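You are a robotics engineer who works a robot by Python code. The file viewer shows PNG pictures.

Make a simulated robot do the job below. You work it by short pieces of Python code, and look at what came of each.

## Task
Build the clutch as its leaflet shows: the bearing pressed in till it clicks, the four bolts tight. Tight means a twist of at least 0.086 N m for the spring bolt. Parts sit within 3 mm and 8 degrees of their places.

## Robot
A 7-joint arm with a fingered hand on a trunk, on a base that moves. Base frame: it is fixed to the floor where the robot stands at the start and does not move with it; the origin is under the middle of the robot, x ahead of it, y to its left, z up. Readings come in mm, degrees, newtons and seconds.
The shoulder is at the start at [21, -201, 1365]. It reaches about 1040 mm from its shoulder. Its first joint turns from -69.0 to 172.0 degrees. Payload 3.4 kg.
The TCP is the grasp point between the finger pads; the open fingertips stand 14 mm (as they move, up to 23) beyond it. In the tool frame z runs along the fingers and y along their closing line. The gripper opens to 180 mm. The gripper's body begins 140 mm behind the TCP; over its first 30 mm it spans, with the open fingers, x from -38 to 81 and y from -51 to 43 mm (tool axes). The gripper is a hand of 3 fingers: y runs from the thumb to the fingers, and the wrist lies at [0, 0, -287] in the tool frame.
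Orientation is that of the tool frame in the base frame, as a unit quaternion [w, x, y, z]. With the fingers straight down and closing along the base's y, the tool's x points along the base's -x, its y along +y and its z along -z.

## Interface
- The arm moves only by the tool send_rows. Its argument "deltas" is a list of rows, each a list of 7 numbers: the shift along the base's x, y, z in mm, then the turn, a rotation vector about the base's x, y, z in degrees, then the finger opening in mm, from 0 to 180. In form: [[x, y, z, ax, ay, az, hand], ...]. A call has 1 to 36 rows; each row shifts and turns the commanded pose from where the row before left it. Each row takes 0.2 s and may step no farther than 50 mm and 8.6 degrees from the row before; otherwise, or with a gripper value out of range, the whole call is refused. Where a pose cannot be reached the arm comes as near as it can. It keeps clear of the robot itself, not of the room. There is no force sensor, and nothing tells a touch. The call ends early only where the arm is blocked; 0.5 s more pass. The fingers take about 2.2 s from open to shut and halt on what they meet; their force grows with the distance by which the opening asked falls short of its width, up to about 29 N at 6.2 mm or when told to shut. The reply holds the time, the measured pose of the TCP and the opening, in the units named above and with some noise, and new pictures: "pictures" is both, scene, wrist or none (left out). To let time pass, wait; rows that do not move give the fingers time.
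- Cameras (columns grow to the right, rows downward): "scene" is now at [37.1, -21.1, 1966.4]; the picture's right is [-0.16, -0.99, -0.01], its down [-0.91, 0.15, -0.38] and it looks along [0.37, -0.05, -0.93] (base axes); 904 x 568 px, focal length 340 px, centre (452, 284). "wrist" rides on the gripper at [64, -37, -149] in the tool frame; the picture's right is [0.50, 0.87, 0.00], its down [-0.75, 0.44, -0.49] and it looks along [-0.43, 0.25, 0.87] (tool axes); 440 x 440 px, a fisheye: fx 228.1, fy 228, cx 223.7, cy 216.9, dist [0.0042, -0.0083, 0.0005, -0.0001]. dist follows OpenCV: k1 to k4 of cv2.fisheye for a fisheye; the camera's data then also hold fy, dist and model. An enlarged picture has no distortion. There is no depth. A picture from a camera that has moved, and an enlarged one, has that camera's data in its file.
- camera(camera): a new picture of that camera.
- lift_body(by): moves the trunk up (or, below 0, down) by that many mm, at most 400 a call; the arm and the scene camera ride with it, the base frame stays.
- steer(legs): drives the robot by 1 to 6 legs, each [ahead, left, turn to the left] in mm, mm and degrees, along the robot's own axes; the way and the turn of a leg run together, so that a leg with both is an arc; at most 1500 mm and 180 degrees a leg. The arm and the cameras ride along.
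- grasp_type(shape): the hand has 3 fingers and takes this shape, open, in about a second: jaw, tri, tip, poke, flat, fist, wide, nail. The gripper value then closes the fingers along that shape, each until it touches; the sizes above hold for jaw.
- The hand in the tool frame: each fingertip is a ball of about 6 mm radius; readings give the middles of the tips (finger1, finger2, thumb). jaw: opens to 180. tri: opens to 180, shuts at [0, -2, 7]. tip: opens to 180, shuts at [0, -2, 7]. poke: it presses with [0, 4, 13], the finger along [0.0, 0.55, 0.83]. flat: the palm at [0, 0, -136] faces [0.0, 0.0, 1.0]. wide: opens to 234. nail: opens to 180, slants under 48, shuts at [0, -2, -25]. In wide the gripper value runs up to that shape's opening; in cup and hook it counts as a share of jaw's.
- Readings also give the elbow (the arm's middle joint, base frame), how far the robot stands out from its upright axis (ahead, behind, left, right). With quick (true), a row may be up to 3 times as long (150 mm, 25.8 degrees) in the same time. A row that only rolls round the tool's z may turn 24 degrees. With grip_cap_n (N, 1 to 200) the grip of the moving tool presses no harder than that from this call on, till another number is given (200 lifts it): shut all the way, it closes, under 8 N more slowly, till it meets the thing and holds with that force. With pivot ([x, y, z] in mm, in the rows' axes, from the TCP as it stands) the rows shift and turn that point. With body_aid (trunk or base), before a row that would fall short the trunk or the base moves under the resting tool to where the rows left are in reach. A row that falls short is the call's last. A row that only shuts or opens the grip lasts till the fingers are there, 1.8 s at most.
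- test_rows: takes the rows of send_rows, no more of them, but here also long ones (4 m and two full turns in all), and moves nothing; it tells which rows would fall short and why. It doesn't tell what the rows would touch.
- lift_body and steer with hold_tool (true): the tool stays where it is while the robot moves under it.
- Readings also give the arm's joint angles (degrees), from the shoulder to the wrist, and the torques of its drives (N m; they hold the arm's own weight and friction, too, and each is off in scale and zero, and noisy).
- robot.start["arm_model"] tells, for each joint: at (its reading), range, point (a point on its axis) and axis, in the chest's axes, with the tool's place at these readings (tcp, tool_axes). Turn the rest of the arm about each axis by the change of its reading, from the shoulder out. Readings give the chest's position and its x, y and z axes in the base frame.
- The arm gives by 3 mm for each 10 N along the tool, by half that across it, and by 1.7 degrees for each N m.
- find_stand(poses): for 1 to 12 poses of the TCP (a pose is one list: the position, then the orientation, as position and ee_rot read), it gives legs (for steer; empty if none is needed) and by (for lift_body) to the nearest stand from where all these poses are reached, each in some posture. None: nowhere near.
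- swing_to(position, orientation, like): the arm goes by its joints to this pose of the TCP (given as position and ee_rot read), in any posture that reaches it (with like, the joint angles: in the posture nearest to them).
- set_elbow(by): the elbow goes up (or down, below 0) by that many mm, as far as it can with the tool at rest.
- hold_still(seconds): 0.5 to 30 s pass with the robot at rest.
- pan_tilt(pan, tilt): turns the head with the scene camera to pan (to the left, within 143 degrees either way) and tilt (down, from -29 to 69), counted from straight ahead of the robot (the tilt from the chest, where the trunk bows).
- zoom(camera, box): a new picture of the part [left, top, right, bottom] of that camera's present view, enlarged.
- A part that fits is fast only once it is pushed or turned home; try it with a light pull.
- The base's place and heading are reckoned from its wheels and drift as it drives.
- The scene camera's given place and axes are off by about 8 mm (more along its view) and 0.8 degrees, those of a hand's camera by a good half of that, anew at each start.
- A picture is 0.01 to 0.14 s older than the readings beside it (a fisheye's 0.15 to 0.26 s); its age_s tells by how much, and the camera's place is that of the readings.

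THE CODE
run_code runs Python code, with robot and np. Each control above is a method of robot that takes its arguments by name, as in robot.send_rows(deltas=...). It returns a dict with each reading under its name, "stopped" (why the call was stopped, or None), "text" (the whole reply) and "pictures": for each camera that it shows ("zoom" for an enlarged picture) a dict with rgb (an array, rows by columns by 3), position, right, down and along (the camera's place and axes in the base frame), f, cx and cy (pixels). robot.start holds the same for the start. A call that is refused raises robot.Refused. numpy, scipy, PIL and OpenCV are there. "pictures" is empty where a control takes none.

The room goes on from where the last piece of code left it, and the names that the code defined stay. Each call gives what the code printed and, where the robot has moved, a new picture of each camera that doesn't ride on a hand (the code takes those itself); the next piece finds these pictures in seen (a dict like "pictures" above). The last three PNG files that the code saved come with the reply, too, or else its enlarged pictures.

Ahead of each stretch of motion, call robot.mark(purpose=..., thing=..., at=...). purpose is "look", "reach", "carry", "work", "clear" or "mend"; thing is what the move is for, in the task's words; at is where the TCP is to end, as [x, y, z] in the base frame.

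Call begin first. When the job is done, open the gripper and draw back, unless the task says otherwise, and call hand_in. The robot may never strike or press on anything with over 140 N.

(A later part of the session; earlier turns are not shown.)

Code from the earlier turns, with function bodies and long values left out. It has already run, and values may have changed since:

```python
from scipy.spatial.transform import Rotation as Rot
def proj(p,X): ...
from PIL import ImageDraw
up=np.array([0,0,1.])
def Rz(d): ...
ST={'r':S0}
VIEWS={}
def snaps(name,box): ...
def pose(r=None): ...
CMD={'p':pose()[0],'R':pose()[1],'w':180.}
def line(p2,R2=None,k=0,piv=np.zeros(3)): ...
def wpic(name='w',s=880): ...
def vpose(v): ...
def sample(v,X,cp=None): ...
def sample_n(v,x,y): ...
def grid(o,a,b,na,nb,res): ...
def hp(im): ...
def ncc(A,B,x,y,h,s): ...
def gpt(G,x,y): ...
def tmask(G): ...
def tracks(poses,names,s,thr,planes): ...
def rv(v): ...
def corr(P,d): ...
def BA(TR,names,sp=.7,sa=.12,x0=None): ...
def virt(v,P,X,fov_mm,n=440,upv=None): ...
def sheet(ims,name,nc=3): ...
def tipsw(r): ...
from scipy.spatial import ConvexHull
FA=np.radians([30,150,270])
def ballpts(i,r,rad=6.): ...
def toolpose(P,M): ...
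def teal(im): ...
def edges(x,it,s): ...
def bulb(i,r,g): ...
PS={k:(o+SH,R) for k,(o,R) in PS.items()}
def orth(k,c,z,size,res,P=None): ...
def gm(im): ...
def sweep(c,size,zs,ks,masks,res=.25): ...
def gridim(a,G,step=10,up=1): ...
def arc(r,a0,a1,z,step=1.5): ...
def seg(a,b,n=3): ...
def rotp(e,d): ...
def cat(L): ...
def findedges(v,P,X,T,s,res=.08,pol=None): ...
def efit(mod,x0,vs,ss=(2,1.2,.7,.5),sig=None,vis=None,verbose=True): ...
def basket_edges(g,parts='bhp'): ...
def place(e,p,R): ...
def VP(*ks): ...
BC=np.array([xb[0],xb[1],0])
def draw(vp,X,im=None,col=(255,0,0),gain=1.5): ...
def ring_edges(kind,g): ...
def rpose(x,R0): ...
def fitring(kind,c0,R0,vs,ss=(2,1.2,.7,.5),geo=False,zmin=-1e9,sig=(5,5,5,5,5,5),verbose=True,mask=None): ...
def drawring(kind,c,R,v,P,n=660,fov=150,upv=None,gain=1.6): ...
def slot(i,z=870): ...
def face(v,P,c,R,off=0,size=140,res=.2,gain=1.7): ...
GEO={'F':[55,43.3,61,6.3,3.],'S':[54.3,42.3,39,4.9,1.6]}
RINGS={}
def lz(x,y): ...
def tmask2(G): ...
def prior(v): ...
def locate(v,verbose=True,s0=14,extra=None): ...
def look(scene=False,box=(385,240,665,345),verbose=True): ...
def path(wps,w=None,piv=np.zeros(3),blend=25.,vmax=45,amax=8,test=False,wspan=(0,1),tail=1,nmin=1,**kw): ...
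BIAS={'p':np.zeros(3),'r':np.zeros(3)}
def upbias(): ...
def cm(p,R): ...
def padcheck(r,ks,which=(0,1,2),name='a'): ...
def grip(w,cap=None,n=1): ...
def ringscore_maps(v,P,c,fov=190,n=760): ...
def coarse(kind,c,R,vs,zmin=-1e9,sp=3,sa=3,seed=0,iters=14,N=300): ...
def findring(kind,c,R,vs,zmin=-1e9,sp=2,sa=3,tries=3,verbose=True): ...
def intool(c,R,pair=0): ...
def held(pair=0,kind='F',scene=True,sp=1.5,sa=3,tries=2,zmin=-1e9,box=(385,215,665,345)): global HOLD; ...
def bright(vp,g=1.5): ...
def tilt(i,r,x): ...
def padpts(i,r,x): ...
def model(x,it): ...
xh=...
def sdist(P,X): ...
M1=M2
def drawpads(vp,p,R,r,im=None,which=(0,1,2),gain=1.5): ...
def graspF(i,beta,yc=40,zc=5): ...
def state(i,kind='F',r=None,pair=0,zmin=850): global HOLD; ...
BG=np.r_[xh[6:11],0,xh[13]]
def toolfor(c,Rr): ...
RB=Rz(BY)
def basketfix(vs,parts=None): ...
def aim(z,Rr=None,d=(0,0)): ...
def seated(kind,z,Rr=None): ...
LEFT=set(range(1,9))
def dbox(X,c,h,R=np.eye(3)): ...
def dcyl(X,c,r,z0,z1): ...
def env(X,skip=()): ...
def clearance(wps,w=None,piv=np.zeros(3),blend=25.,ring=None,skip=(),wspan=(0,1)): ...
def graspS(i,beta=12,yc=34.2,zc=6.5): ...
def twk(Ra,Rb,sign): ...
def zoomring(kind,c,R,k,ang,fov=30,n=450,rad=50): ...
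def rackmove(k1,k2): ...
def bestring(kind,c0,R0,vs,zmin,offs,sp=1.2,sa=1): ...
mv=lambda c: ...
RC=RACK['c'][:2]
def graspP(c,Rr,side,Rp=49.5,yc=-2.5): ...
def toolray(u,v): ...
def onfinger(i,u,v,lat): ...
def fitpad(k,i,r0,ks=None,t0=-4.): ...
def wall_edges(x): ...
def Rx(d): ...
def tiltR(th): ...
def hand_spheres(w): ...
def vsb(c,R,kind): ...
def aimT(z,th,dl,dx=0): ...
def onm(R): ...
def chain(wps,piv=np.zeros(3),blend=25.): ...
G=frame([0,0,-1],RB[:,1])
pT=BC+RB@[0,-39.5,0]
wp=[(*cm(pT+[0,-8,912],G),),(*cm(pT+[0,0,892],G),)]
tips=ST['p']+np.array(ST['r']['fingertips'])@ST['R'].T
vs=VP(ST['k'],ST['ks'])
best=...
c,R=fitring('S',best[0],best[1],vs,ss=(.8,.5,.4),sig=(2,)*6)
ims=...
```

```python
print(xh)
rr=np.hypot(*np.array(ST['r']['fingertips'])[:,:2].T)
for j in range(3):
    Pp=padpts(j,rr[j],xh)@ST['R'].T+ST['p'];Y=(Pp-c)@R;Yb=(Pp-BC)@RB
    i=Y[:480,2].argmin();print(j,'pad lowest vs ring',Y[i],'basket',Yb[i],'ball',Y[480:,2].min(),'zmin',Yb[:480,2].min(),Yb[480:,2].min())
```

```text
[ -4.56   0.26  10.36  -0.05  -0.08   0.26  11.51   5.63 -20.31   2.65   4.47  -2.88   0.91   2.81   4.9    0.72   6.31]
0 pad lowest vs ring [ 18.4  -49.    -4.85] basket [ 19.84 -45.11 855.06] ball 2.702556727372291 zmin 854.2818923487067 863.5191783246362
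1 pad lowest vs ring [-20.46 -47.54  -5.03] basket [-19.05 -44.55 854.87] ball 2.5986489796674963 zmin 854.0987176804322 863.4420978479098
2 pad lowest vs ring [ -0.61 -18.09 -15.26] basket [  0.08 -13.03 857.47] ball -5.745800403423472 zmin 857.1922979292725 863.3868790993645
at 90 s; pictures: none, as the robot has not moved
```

```python
print(BG,FA)
ims=[];PADX=[]
for j in range(3):
    x=fitpad(ST['k'],j,rr[j],ST['ks'],t0=-38. if j<2 else -28.);print(j,x);PADX.append(x)
def padw(j,x):
    g=BG.copy();g[5]=x[1];return (np.vstack([bulb(j,x[0],g),ballpts(j,x[0],6.3)])+[0,0,x[2]])@ST['R'].T+ST['p']
for v in vs:
    vp=virt(*v,BC+[0,-38,870],90,660,up);im=bright(vp,1.6);d=ImageDraw.Draw(im)
    for j in range(3):
        Q=proj(vp,padw(j,PADX[j]))
        for Q in(Q[:480],Q[480:]): h=ConvexHull(Q).vertices;d.line([tuple(Q[k]) for k in list(h)+[h[0]]],fill=(255,255,0))
    ims.append(im)
sheet(ims,'a',2)
for j in range(3):
    Pp=padw(j,PADX[j]);Y=(Pp-c)@R;Yb=(Pp-BC)@RB
    i=Y[:480,2].argmin();print(j,'pad lowest vs ring',Y[i],'basket',Yb[i],'ball',Y[480:,2].min(),'zmin',Yb[:480][Yb[:480,2].argmin()],Yb[480:,2].min())
```

```text
[ 11.51   5.63 -20.31   2.65   4.47   0.     2.81] [0.52 2.62 4.71]
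0 [ 14.68 -42.2   -1.01]
1 [ 14.53 -41.06  -0.23]
2 [ 13.57 -32.48  -0.27]
0 pad lowest vs ring [ 22.48 -46.94   0.28] basket [ 23.83 -45.17 860.65] ball 3.692199834478157 zmin [ 22.06 -51.33 859.25] 864.5438733315658
1 pad lowest vs ring [-25.24 -45.89  -0.17] basket [-23.9  -45.07 859.91] ball 2.9932107520033773 zmin [-22.18 -51.26 858.56] 863.6874454104851
2 pad lowest vs ring [ -0.56 -16.32 -12.99] basket [  0.08 -12.31 860.27] ball -5.351402348085118 zmin [  0.07 -14.06 860.24] 863.6726449073873
at 90 s; pictures: a.png
```

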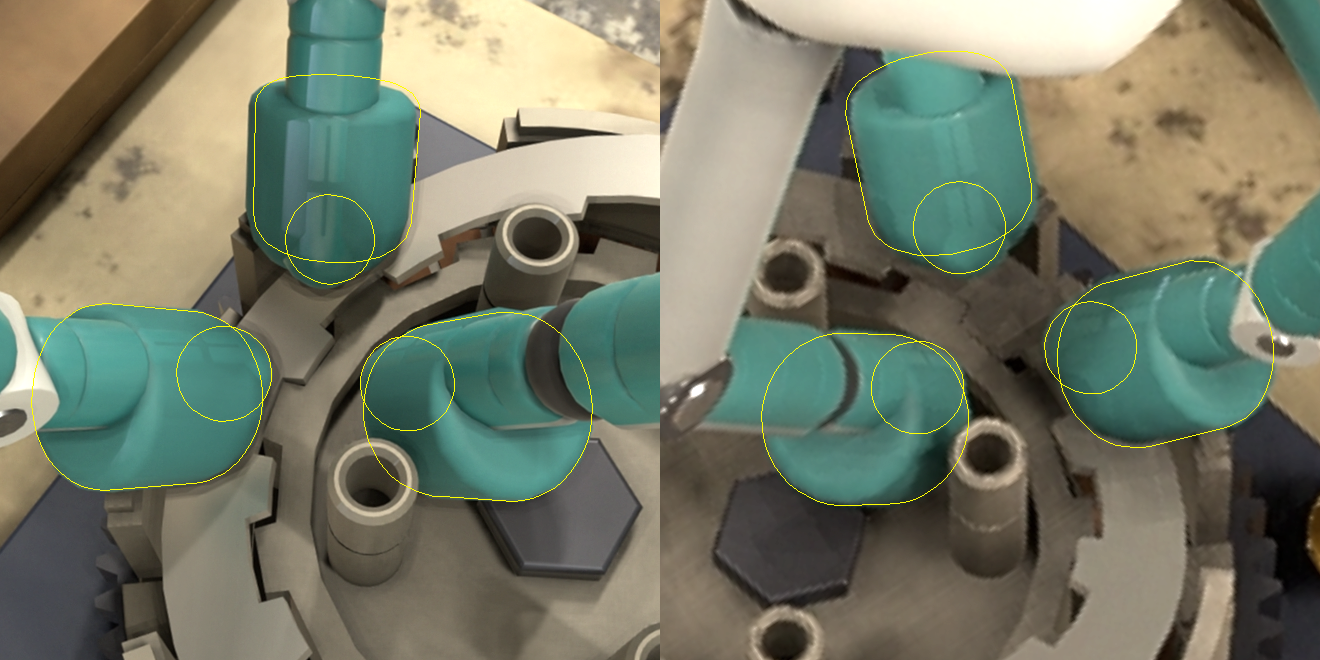

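```python
def lip_pts():
    P=[]
    for k in range(8):
        for Rr_,z in ((56.95,867.25),(58.8,867.25),(60.7,867.25),(56,864.7)):
            h=np.degrees(np.arcsin(7.4/Rr_))
            for a in np.linspace(45*k+h,45*k+45-h,30): P.append([Rr_*np.cos(np.radians(a)),Rr_*np.sin(np.radians(a)),z])
    return np.array(P)@RB.T+BC
LIP=lip_pts()
def hull_sd(P,X):
    e=ConvexHull(P).equations;return (X@e[:,:3].T+e[:,3]).max(1)
for k,ks,r0s in (('w50','s50',rr),('w46','s46',(7,7,10)),('w45','s45',(3.3,3.3,6.2))):
    p_,R_=toolpose(PS[k],M1)
    for j in range(2):
        x=fitpad(k,j,r0s[j],ks,t0=-42.);g=BG.copy();g[5]=x[1]
        Pp=(np.vstack([bulb(j,x[0],g),ballpts(j,x[0],6.3)])+[0,0,x[2]])@R_.T+p_
        d=hull_sd(Pp[:480],LIP);print(k,j,x,'lip in bulb',round(d.min(),2),(LIP[d.argmin()]-BC)@RB,'ball',round(hull_sd(Pp[480:],LIP).min(),2))
ims=[bright(virt(*VP('w45')[0],BC+[0,-58,870],70,660,up),1.5),bright(virt(*VP('w46')[0],BC+[0,-58,870],70,660,up),1.5),
 bright(virt(*VP('w50')[0],BC+[-18,-55,866],45,660,up),2),bright(virt(*VP('w50')[0],BC+[18,-55,866],45,660,up),2)]
sheet(ims,'a',2)
```

```text
w50 0 [ 14.69 -42.18  -1.05] lip in bulb -6.37 [ 20.36 -53.19 867.25] ball 3.77
w50 1 [ 14.44 -43.4   -0.47] lip in bulb -6.66 [-20.36 -53.19 867.25] ball 3.77
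w46 0 [  7.06 -42.    -1.37] lip in bulb -6.44 [ 18.42 -53.89 867.25] ball 7.89
w46 1 [  6.1  -43.52   0.18] lip in bulb -4.66 [-12.47 -55.57 867.25] ball 9.8
w45 0 [  7.49 -17.32   3.54] lip in bulb -4.44 [ 16.46 -54.52 867.25] ball 11.06
w45 1 [  3.11 -46.84  -0.52] lip in bulb -3.62 [-10.45 -55.98 867.25] ball 11.69
at 90 s; pictures: a.png
```

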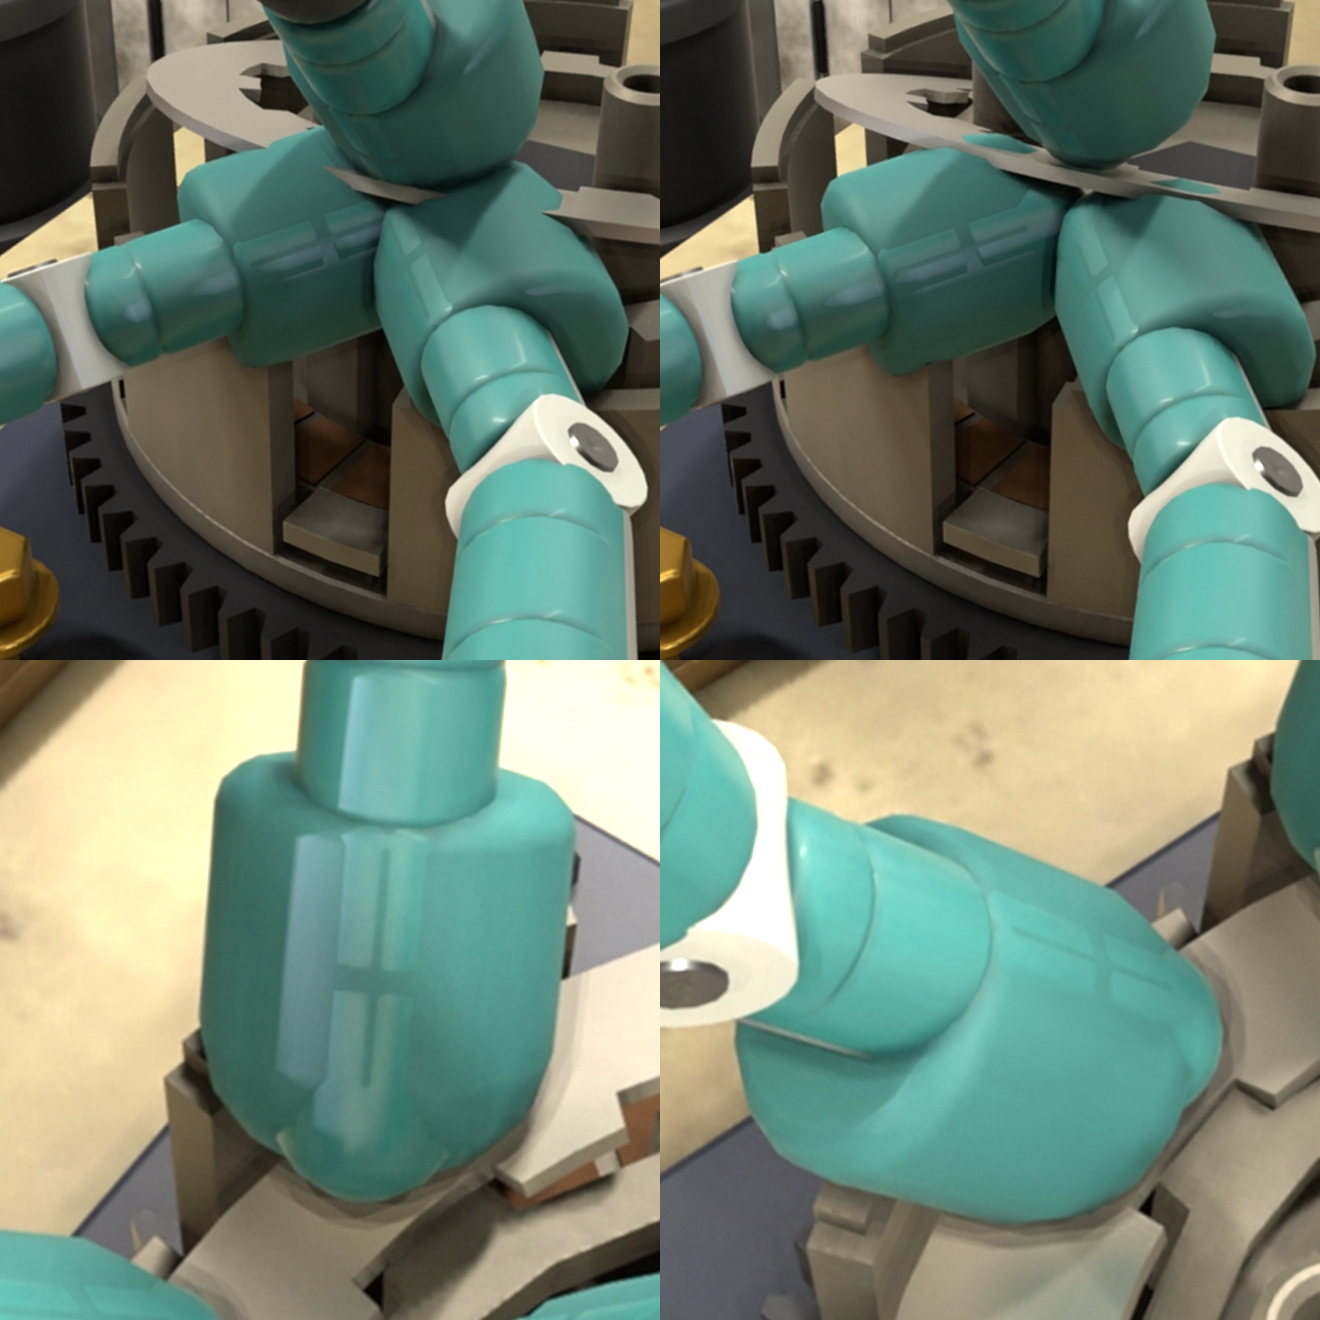

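```python
def steelfit(ths=(-10,-4,2,8),y=0.8):
    vs=VP(ST['k'],ST['ks']);best=None
    for th in ths:
        c,R,s=coarse('S',BC+[0,y,863+(41 if th>0 else 33)*np.sin(np.radians(th))],RB@Rx(th)@Rz(1.4),vs,-1e9,1.2,2,0,iters=18)
        if best is None or s>best[2]: best=(c,R,s)
    c,R=fitring('S',best[0],best[1],vs,ss=(.8,.5,.4),sig=(2,)*6);vsb(c,R,'S');print('score',best[2])
    tips=ST['p']+np.array(ST['r']['fingertips'])@ST['R'].T;print('tips',(tips-BC)@RB,'above ring',(tips-c)@R[:,2]-.8)
    sheet([drawring('S',c,R,*vs[0],fov=130,upv=up,gain=1.3),drawring('S',c,R,*vs[1],fov=130,upv=up,gain=1.3)],'a',2);return c,R
robot.mark(purpose='mend',thing='steel plate',at=[401,-32,881])
path([(CMD['p']+[0,0,6],None)],16,nmin=3,tail=2)
look(True);c,R=steelfit((-10,-4,2,8,14))
```

```text
t 91.4 pos [399.5, -33.1, 878.9] q [0.004, 1.0, 0.007, 0.0] w 16.5 stopped None
  joints [91.7, 78.3, -95.6, 117.1, -94.1, 84.3, -51.4] tq [11.35, 0.96, 8.74, 1.3, 0.71, -0.05, -0.04] tips [[11.2, 6.3, 6.5], [-14.2, 7.2, 7.2], [0.2, -15.7, 6.9]]
  err [-3.38  0.51  2.02] [0.03 0.01 0.13]
locate wrist [40, 0] med 0.03 d [-1.37 -0.68 -0.7   0.1   0.12 -0.31]
w51 tool [399.52 -31.66 878.8 ] minus cmd [-3.35  1.95  1.92] [ 0.11 -0.    0.47]
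locate scene [106, 51] med 0.03 d [ 0.4  -0.33  0.08 -0.02 -0.04 -0.01]
fit [400.23   7.8  863.28  -0.13  -0.37  -0.  ] [(277, 0.13), (346, 0.19)] of 528
vs basket [ -0.07   1.13 863.28] yaw 1.5 tilt x,y [ 0.14 -0.34]
score 0.7032940570178932
tips [[  9.54 -44.68 872.34]
 [-15.87 -45.52 871.64]
 [ -1.41 -22.65 871.8 ]] above ring [8.32 7.78 7.79]
at 91 s; pictures: scene, a.png
```

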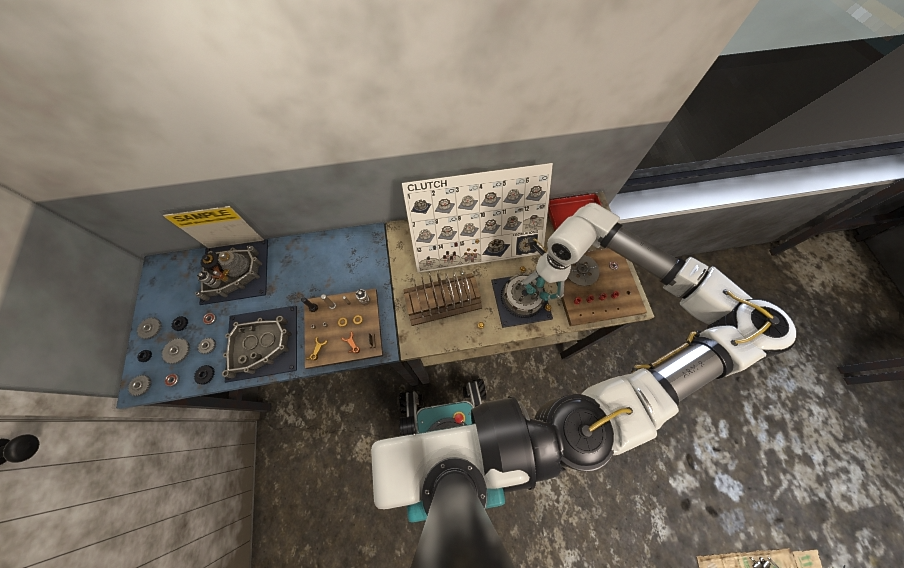

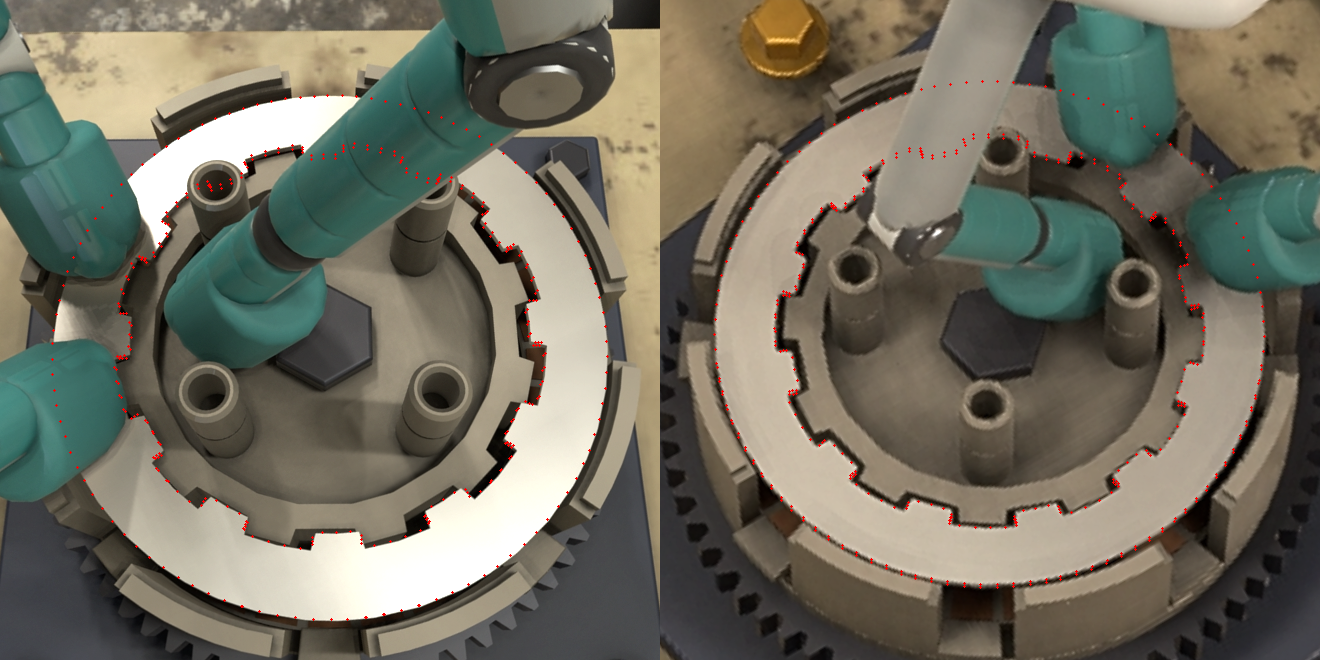

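```python
robot.mark(purpose='mend',thing='steel plate',at=[400,-35.5,879.5])
path([(CMD['p']+[0.3,-4,0.5],None)],16,nmin=4,tail=2)
look(True)
vs=VP(ST['k'],ST['ks'])
tips=ST['p']+np.array(ST['r']['fingertips'])@ST['R'].T;print('tips',(tips-BC)@RB)
sheet([bright(virt(*vs[0],BC+[0,0,855],140,660,up),1.3),bright(virt(*vs[1],BC+[0,0,855],150,660,up),1.2)],'a',2)
```

```text
t 92.7 pos [399.1, -35.8, 879.9] q [0.004, 1.0, 0.007, 0.0] w 16.4 stopped None
  joints [91.6, 78.7, -95.5, 116.9, -94.0, 84.3, -52.1] tq [12.18, 1.01, 9.35, 1.01, 0.72, -0.08, -0.04] tips [[12.0, 6.9, 7.1], [-11.9, 6.3, 7.7], [0.2, -15.7, 6.9]]
  err [-4.08  1.81  2.52] [0.03 0.01 0.13]
locate wrist [40, 0] med 0.03 d [-1.59  0.17 -0.26  0.01  0.13 -0.42]
w52 tool [399.86 -35.09 878.72] minus cmd [-3.32  2.52  1.34] [0.13 0.02 0.47]
locate scene [108, 52] med 0.03 d [ 0.43 -0.41  0.09 -0.03 -0.04 -0.01]
tips [[ 10.59 -48.72 871.66]
 [-13.31 -48.06 871.06]
 [ -1.15 -26.09 871.73]]
at 93 s; pictures: scene, a.png
```

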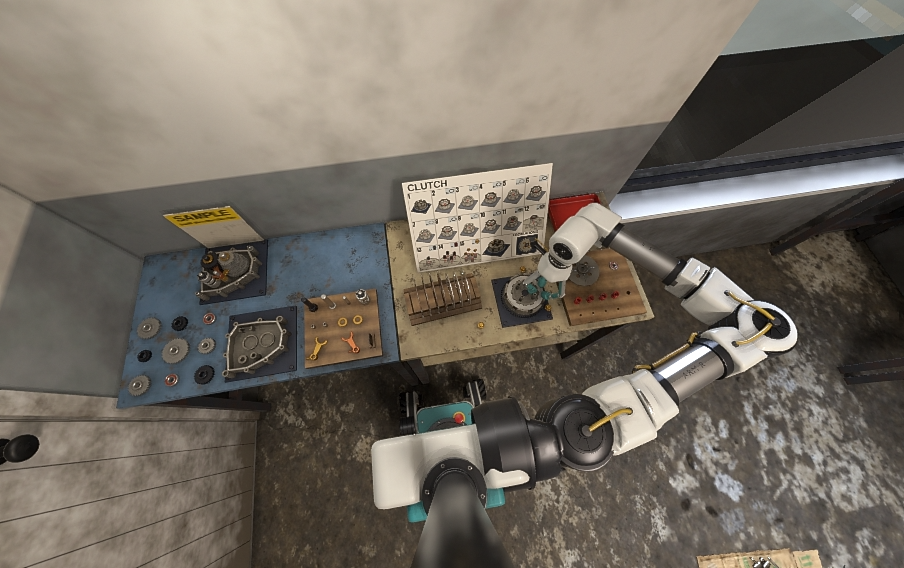

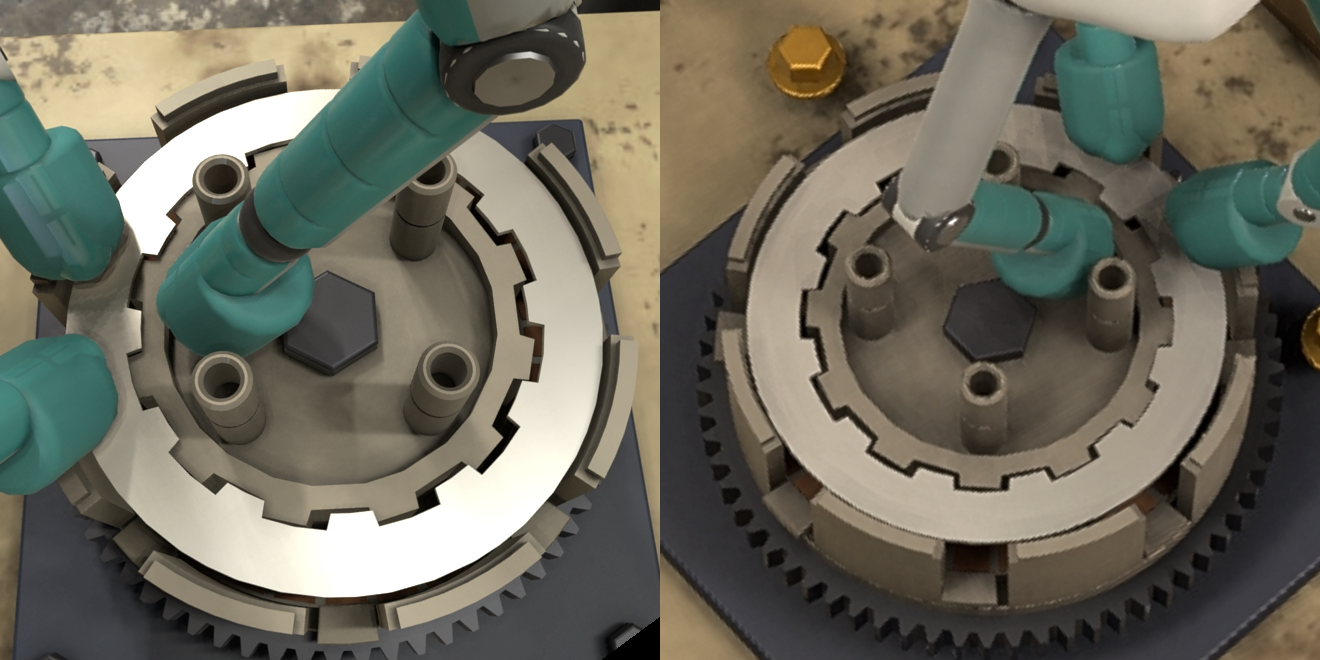

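```python
c,R=steelfit((-2,1,3))
```

```text
fit [400.24   7.71 862.81  -0.28  -0.36  -0.05] [(287, 0.13), (348, 0.17)] of 528
vs basket [ -0.06   1.03 862.81] yaw 1.5 tilt x,y [-0.7  -0.31]
score 0.7171997652265582
tips [[ 10.59 -48.72 871.66]
 [-13.31 -48.06 871.06]
 [ -1.15 -26.09 871.73]] above ring [7.38 6.92 7.79]
at 93 s; pictures: a.png
```

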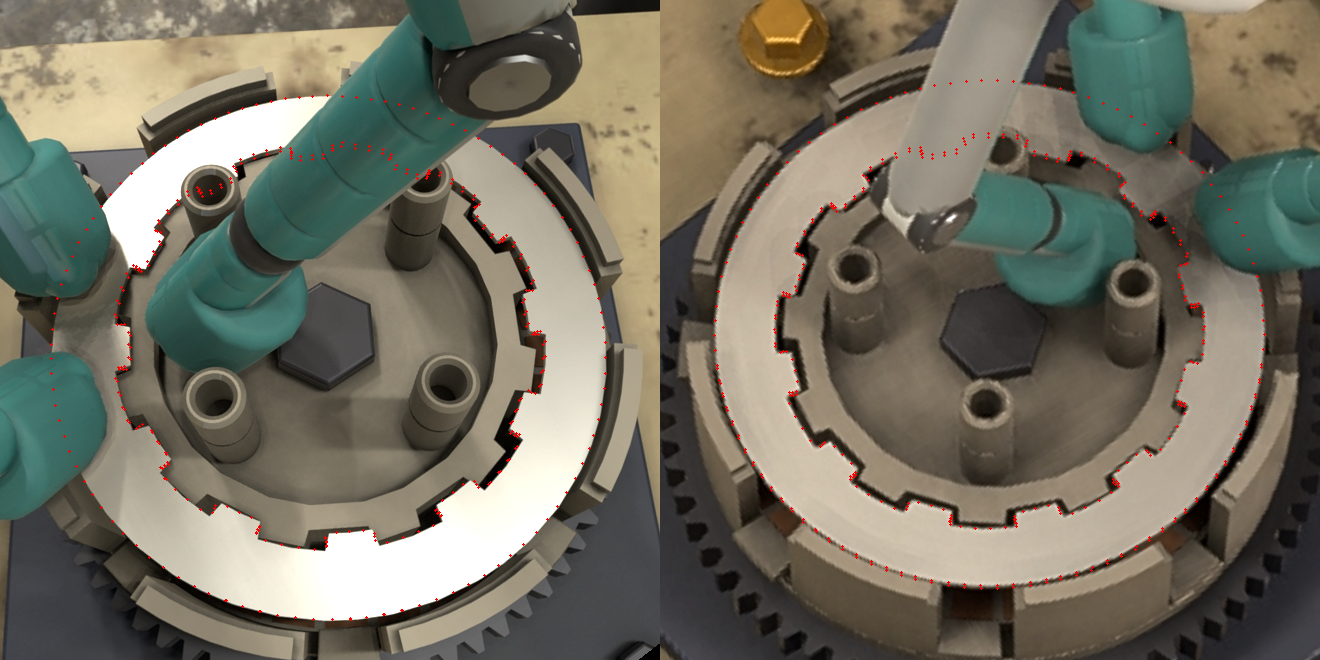

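```python
robot.mark(purpose='mend',thing='steel plate',at=[401,-38,876.5])
path([(CMD['p']+[0.8,-1.0,0],None)],3,nmin=3,tail=2)
path([(CMD['p']+[0,0,-3.5],None)],3,nmin=2,tail=2)
look(True);c,R=steelfit((-2,1,4))
```

```text
t 95.1 pos [401.5, -38.5, 878.4] q [0.004, 1.0, 0.007, 0.0] w 0.0 stopped None
  joints [91.6, 78.8, -95.4, 116.6, -94.0, 84.3, -52.5] tq [12.7, 0.13, 9.86, 1.23, 0.82, -0.12, -0.02] tips [[2.5, 3.3, 6.7], [-4.3, 3.6, 7.9], [0.2, -3.2, 4.8]]
  err [-2.48  0.11  1.02] [0.03 0.01 0.13]
t 96.0 pos [403.6, -38.6, 875.1] q [0.004, 1.0, 0.007, 0.0] w 0.0 stopped None
  joints [91.3, 78.6, -95.6, 116.4, -94.2, 84.0, -52.5] tq [12.27, 0.36, 9.6, 0.89, 0.76, -0.18, -0.04] tips [[2.5, 3.3, 6.7], [-4.3, 3.6, 7.9], [0.2, -3.2, 4.8]]
  err [-0.38  0.01  1.22] [0.03 0.01 0.13]
locate wrist [41, 0] med 0.03 d [-1.86 -0.65 -0.33  0.03  0.21 -0.32]
w53 tool [401.39 -37.18 876.02] minus cmd [-2.59  1.42  2.14] [0.13 0.05 0.49]
locate scene [105, 52] med 0.03 d [ 0.39 -0.37  0.04 -0.03 -0.04 -0.01]
fit [401.16   6.83 859.12  -0.48   0.8   -0.03] [(133, 0.17), (130, 0.19)] of 528
vs basket [  0.85   0.13 859.12] yaw -0.97 tilt x,y [2.87 2.41]
score 0.19606987285392147
tips [[  2.58 -47.22 869.34]
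 [ -4.22 -47.51 868.14]
 [  0.29 -40.7  871.2 ]] above ring [11.83 10.37 13.27]
at 96 s; pictures: scene, a.png
```

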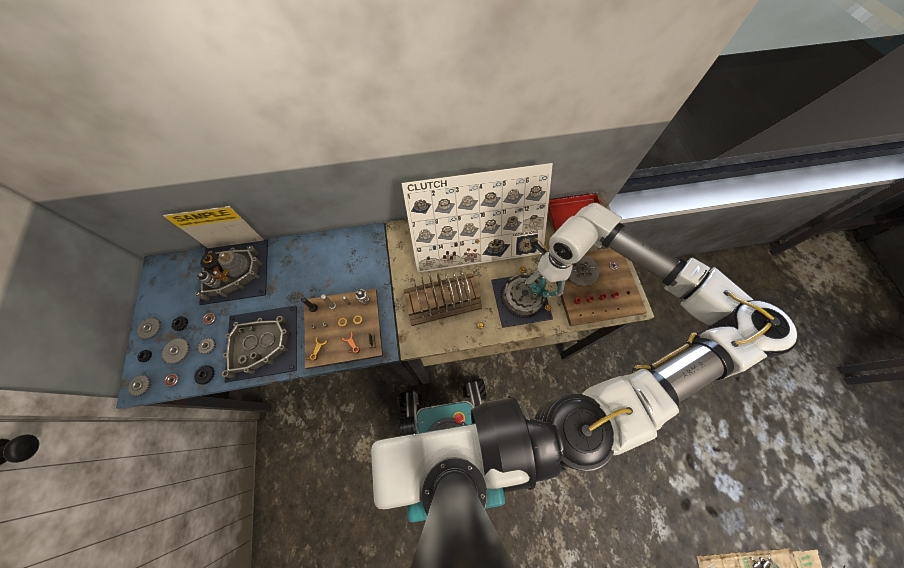

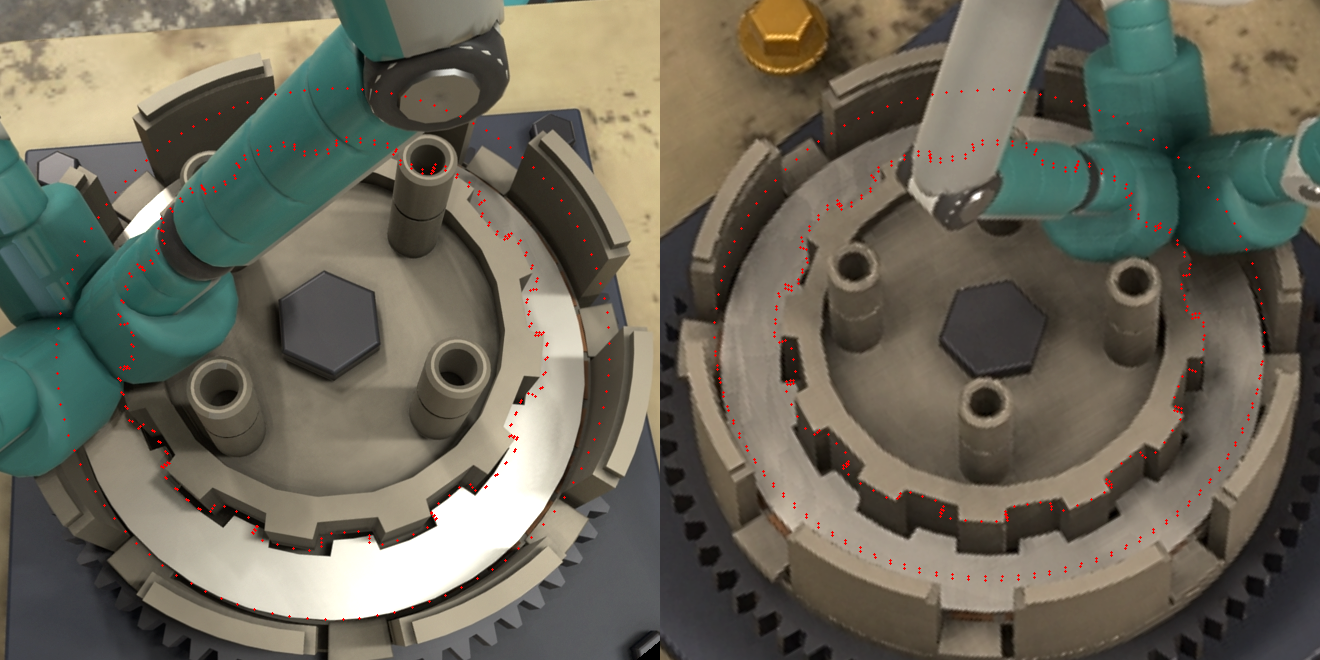

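```python
vs=VP(ST['k'],ST['ks'])
c,R=findring('S',BC+[0,0,845.3],RB,vs,sp=.8,sa=.8,tries=2);vsb(c,R,'S')
ims=[drawring('S',c,R,*vs[0],fov=140,upv=up,gain=1.3),drawring('S',c,R,*vs[1],fov=140,upv=up,gain=1.3)]
for i in LEFT: print(i,RINGS[i][0],np.round(RINGS[i][1][:,2],3),np.round(RINGS[i][1][:,1],3))
snaps('sr1',[395,255,495,335]);PS['sr1']=locate(VIEWS['sr1'])
v=VP('sr1')[0]
vp=virt(*v,np.r_[RC,865],230,660,up);im=bright(vp,1.4);ims.append(im.copy());d=ImageDraw.Draw(im)
for i in LEFT:
    k='F' if i<5 else 'S';E=ring_edges(k,GEO[k]);X=E[0]@RINGS[i][1].T+RINGS[i][0];X=X[X[:,2]>870]
    for u,v_ in proj(vp,X): d.point([u,v_],fill=(255,0,0))
ims.append(im);sheet(ims,'a',2)
```

```text
scores [0.39, 0.39]
fit [400.92   6.52 844.84  -0.42  -0.86  -0.18] [(175, 0.13), (237, 0.17)] of 528
vs basket [  0.6   -0.17 844.84] yaw 2.04 tilt x,y [ 0.22 -0.1 ]
1 [427.6  323.12 873.06] [-0.12  0.99  0.01] [ 0.38  0.06 -0.92]
2 [430.39 299.16 872.3 ] [-0.12  0.99  0.  ] [ 0.37  0.05 -0.93]
3 [433.34 275.08 872.42] [-0.12  0.99 -0.  ] [ 0.39  0.04 -0.92]
4 [436.07 251.25 872.13] [-0.12  0.99  0.  ] [ 0.37  0.04 -0.93]
5 [438.45 227.32 867.42] [-0.12  0.99 -0.  ] [-0.38 -0.05 -0.92]
6 [441.45 203.49 867.1 ] [-0.12  0.99  0.  ] [-0.39 -0.05 -0.92]
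7 [444.55 179.49 867.33] [-0.12  0.99 -0.  ] [-0.38 -0.04 -0.92]
locate scene [72, 9] med 0.02 d [-0.48  0.13  0.13 -0.    0.01 -0.02]
at 96 s; pictures: a.png
```

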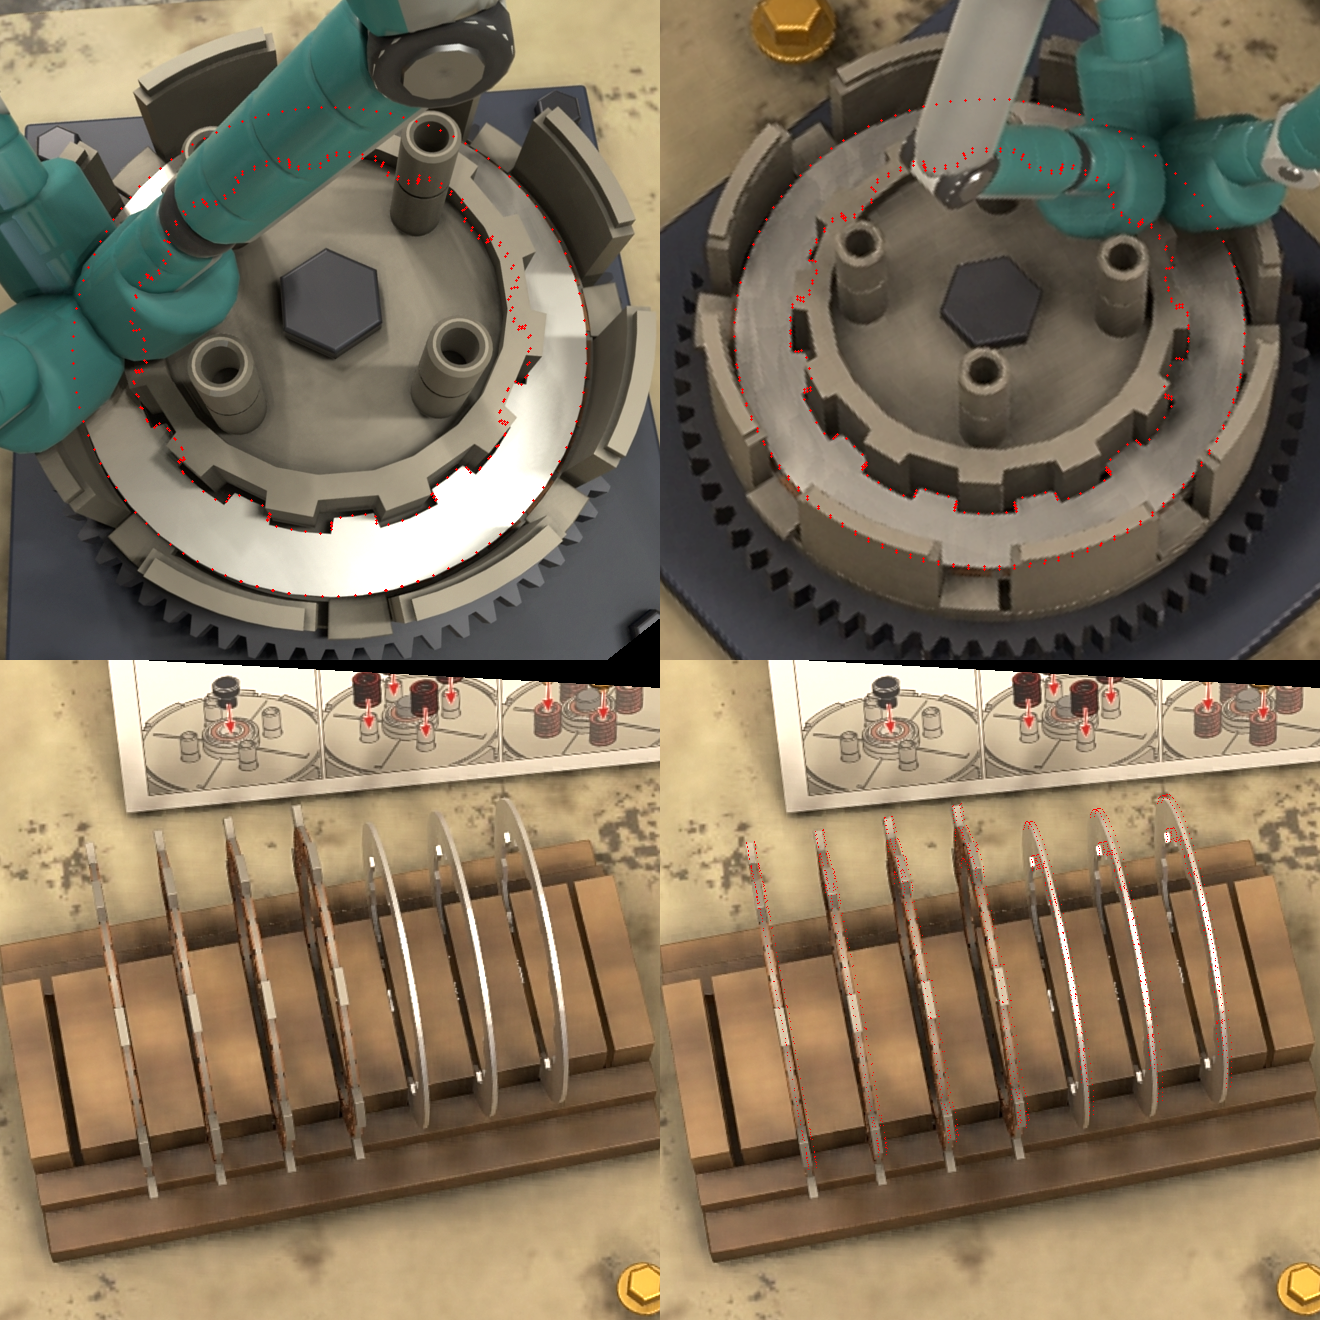

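```python
def refit_scene(i,v):
    k='F' if i<5 else 'S';c0,R0=RINGS[i]
    c,R=fitring(k,c0,R0,[v],ss=(1.2,.8,.5),zmin=850,sig=(2,2,.15,.5,.3,.3),verbose=False)
    print(i,R0.T@(c-c0),np.degrees(Rot.from_matrix(R0.T@R).as_rotvec()));return c,R
for i in LEFT:
    c0,R0=RINGS[i];RINGS[i]=(np.r_[c0[:2],873.4 if i<5 else 867.3],R0)
    RINGS[i]=refit_scene(i,v)
BF=dict(p=np.array([-6.2,4.5,1.5]),r=np.array([0,.25,.5]));BS=dict(p=np.array([-4.3,2.3,1]),r=np.array([0,-.1,.6]));BB=dict(p=np.array([-3,2.2,.7]),r=np.array([.25,.1,.3]))
def setb(B): BIAS['p']=B['p'].copy();BIAS['r']=B['r'].copy()
setb(BF);i=1
pg,Gg=graspF(i,12,yc=38,zc=3.8);ay=RINGS[i][1][:,1];print(pg,Gg)
wp=[(CMD['p']+[0,0,75],None),cm(pg-ay*125+[0,-90,10],Gg),cm(pg-ay*110,Gg),cm(pg-ay*14,Gg)]
clearance(wp,160,blend=40,wspan=(.15,.75))
path(wp,160,blend=40,wspan=(.15,.75),test=True)
```

```text
1 [0.57 0.25 0.97] [-0.45  0.2   0.01]
2 [-0.23 -0.09  0.4 ] [-1.24 -0.07 -0.  ]
3 [0.01 0.   1.05] [-0.21  0.26  0.02]
4 [-0.41 -0.17  1.1 ] [-0.38  0.27 -0.27]
5 [-0.16  0.07  0.35] [-0.42 -0.38 -0.06]
6 [-0.68  0.28  0.44] [ 0.61 -0.09  0.08]
7 [-0.58  0.24  0.43] [ 0.92 -0.55  0.06]
[425.44 362.07 869.7 ] [[ 0.92  0.03  0.4 ]
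 [ 0.1  -0.98 -0.16]
 [ 0.38  0.19 -0.9 ]]
clearance [((-12.3, 0.0, 30), 'posts'), ((-5.5, 0.0, 28), 'basket'), ((7.4, 1.0, 0), 'plate1'), ((14.9, 1.0, 0), 'plate2')]
15 every row is in reach
fingertips at the last pose, as now bent (base frame): [[430.0, 354.0, 877.0], [424.0, 353.0, 874.0], [426.0, 360.0, 877.0]]
at 96 s; pictures: scene
```

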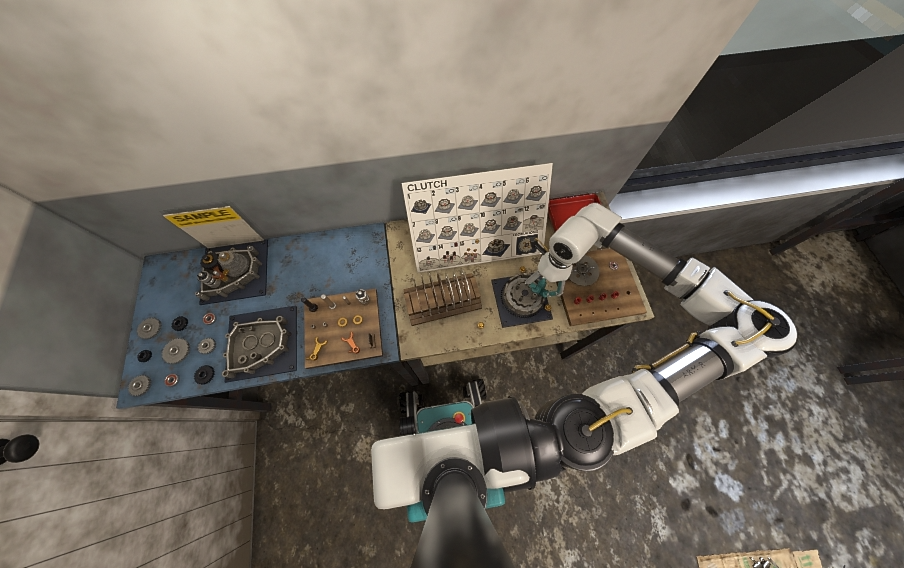

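```python
robot.mark(purpose='reach',thing='friction plate',at=[float(x) for x in pg])
path(wp,160,blend=40,wspan=(.15,.75),tail=2)
look(True);upbias();print(BIAS)
def refit(i,zmin=850):
    k='F' if i<5 else 'S';vs=VP(ST['k'],ST['ks']);c0,R0=RINGS[i]
    RINGS[i]=bestring(k,c0,R0,vs,zmin,[(0,0,0),(0,0,1.2),(0,0,-1.2)]);c,R=RINGS[i];intool(c,R)
    sheet([drawring(k,c,R,*vs[0],fov=180),drawring(k,c,R,*vs[1],fov=180,upv=up)],'a',2)
refit(1)
```

```text
t 99.5 pos [424.6, 355.9, 884.6] q [0.089, 0.975, 0.032, 0.2] w 161.3 stopped None
  joints [98.5, 7.1, -102.0, 112.0, -109.7, 93.2, 12.3] tq [20.53, 1.19, 9.54, 0.7, 0.42, 0.03, 0.0] tips [[75.2, 43.2, 8.0], [-75.5, 43.3, 8.4], [0.2, -85.9, 8.0]]
  err [-1.7  -1.01  3.47] [0.08 0.25 0.29]
locate wrist [64, 9] med 0.04 d [-2.67  0.72 -0.05  0.02  0.19 -0.26]
w54 tool [420.51 358.37 883.88] minus cmd [-5.78  1.46  2.76] [0.   0.22 0.78]
locate scene [76, 20] med 0.06 d [ 4.09  0.84 -0.01  0.04 -0.23  0.02]
{'p': array([-5.78,  1.46,  2.76]), 'r': array([0.  , 0.22, 0.78])}
    [ 1.09 -1.   -0.51] [-0.24  0.23  0.4 ] 0.67
    [ 1.09 -0.99 -0.52] [-0.24  0.25  0.41] 0.67
    [ 1.1  -0.98 -0.52] [-0.23  0.24  0.39] 0.67
ring in grasp frame [ 0.37 32.6  17.05] x axis [1.   0.01 0.01] normal [ 0.01 -0.98 -0.2 ] beta 11.7
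at 100 s; pictures: scene, a.png
```

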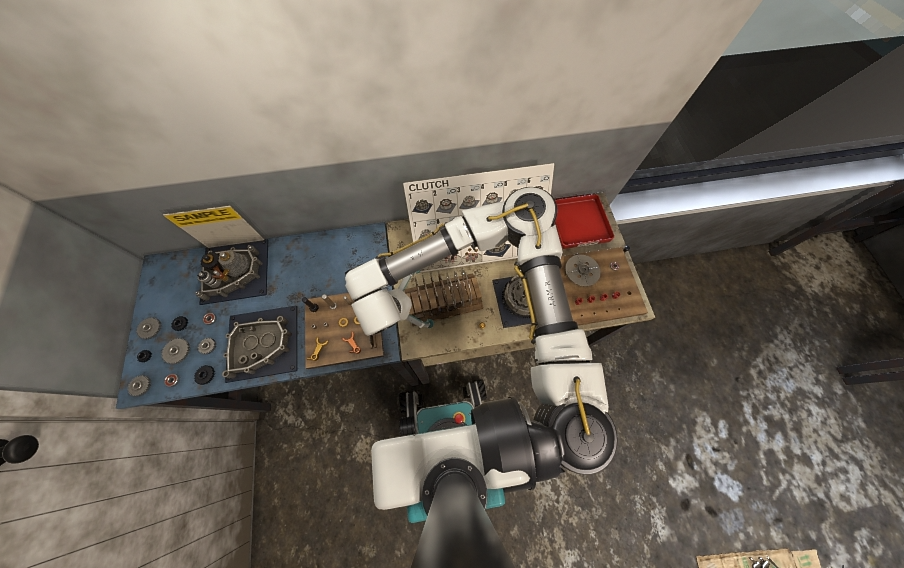

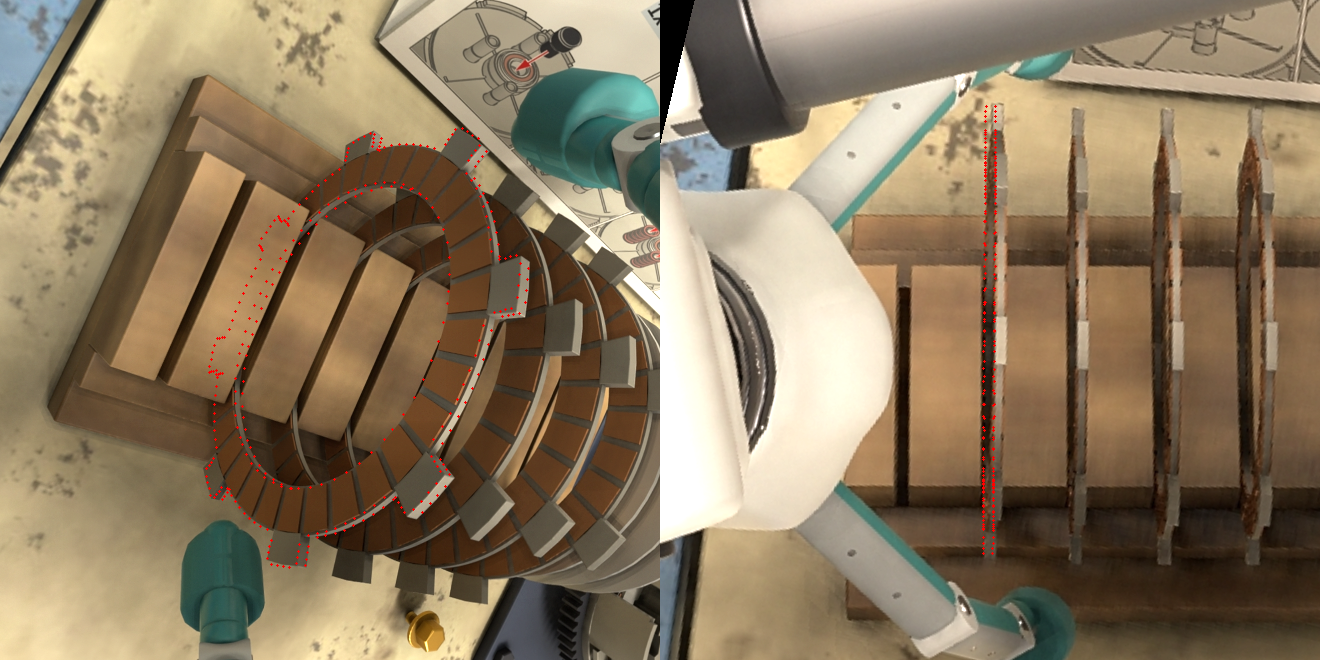

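```python
look(True)
vs=VP(ST['k'],ST['ks'])
c,R=RINGS[1]
ims=[zoomring('F',c,R,ST['k'],a,fov=32,n=440,rad=56) for a in (180,225,270,315)]
ims+= [zoomring('F',c,R,ST['ks'],a,fov=40,n=440,rad=56) for a in (270,)]
ims+= [zoomring('F',c,R,'sr1',a,fov=40,n=440,rad=56) for a in (270,)]
sheet(ims,'a',3)
print(PS[ST['ks']][0],PS['sr1'][0],PS['s54'][0])
```

```text
locate wrist [64, 9] med 0.04 d [-2.68  0.73 -0.06  0.02  0.19 -0.26]
w55 tool [420.51 358.38 883.89] minus cmd [-5.79  1.46  2.76] [0.   0.22 0.78]
locate scene [75, 20] med 0.06 d [ 4.17  0.71 -0.02  0.03 -0.24  0.03]
[  81.17  284.03 1812.59] [  79.94  281.44 1813.74] [  81.07  284.12 1812.53]
at 100 s; pictures: a.png
```

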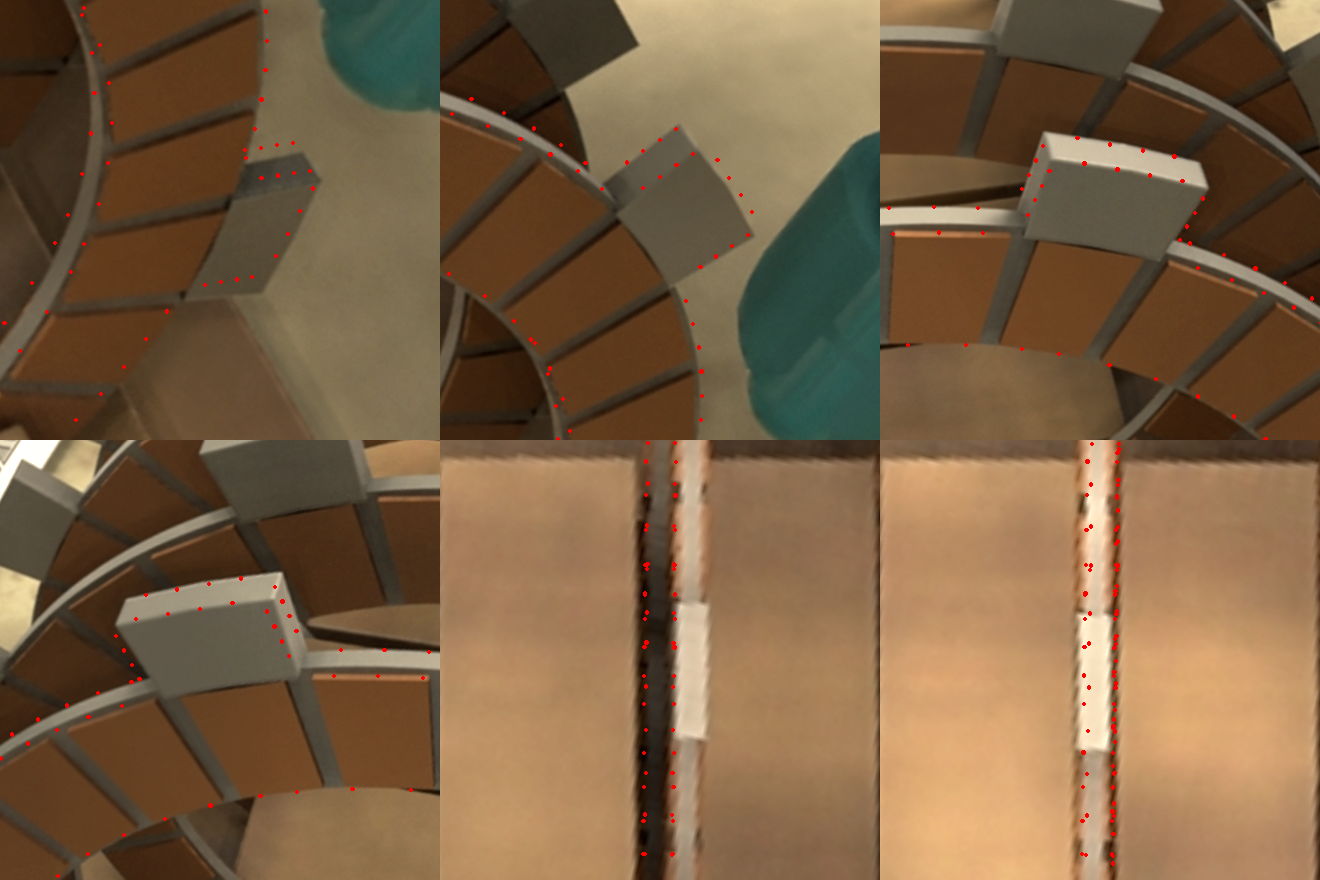

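```python
def leanfit(i,leans=(-2.5,-1.2,0,1.2,2.5),zmin=850):
    k='F' if i<5 else 'S';vs=VP(ST['k'],ST['ks']);c0,R0=RINGS[i];n=R0[:,2];ax=np.cross(up,n);ax/=np.linalg.norm(ax);nh=np.cross(ax,up)
    Q0=Rot.from_rotvec(ax*np.arcsin(n[2])).as_matrix();piv=c0-up*45;out=[]
    for a in leans:
        Q=rv(ax*a)@Q0;c,R,s=coarse(k,piv+Q@(c0-piv),Q@R0,vs,zmin,.8,.6,0,iters=16,N=200)
        c,R=fitring(k,c,R,vs,ss=(.6,.4),zmin=zmin,sig=(1,)*6,verbose=False);out.append((c,R,s));print(a,c,'lean',np.degrees(np.arcsin(R[2,2])).round(2),round(s,2))
    c,R,s=max(out,key=lambda r:r[2]);RINGS[i]=(c,R);intool(c,R)
    ims=[zoomring(k,c,R,ST['k'],a,fov=32,n=440,rad=54) for a in (180,225,270,315,0)]+[zoomring(k,c,R,ST['ks'],270,fov=40,n=440,rad=54)]
    sheet(ims,'a',3)
leanfit(1,(-4,-3,-2,-1,0))
```

```text
-4 [428.98 322.93 872.65] lean 2.01 0.69
-3 [428.98 322.94 872.66] lean 1.99 0.69
-2 [428.82 323.71 874.69] lean 0.16 0.67
-1 [428.97 322.97 872.74] lean 2.0 0.71
0 [428.83 323.71 874.69] lean 0.18 0.66
ring in grasp frame [-0.3  32.96 19.05] x axis [1.   0.02 0.01] normal [ 0.02 -0.97 -0.23] beta 13.4
at 100 s; pictures: a.png
```

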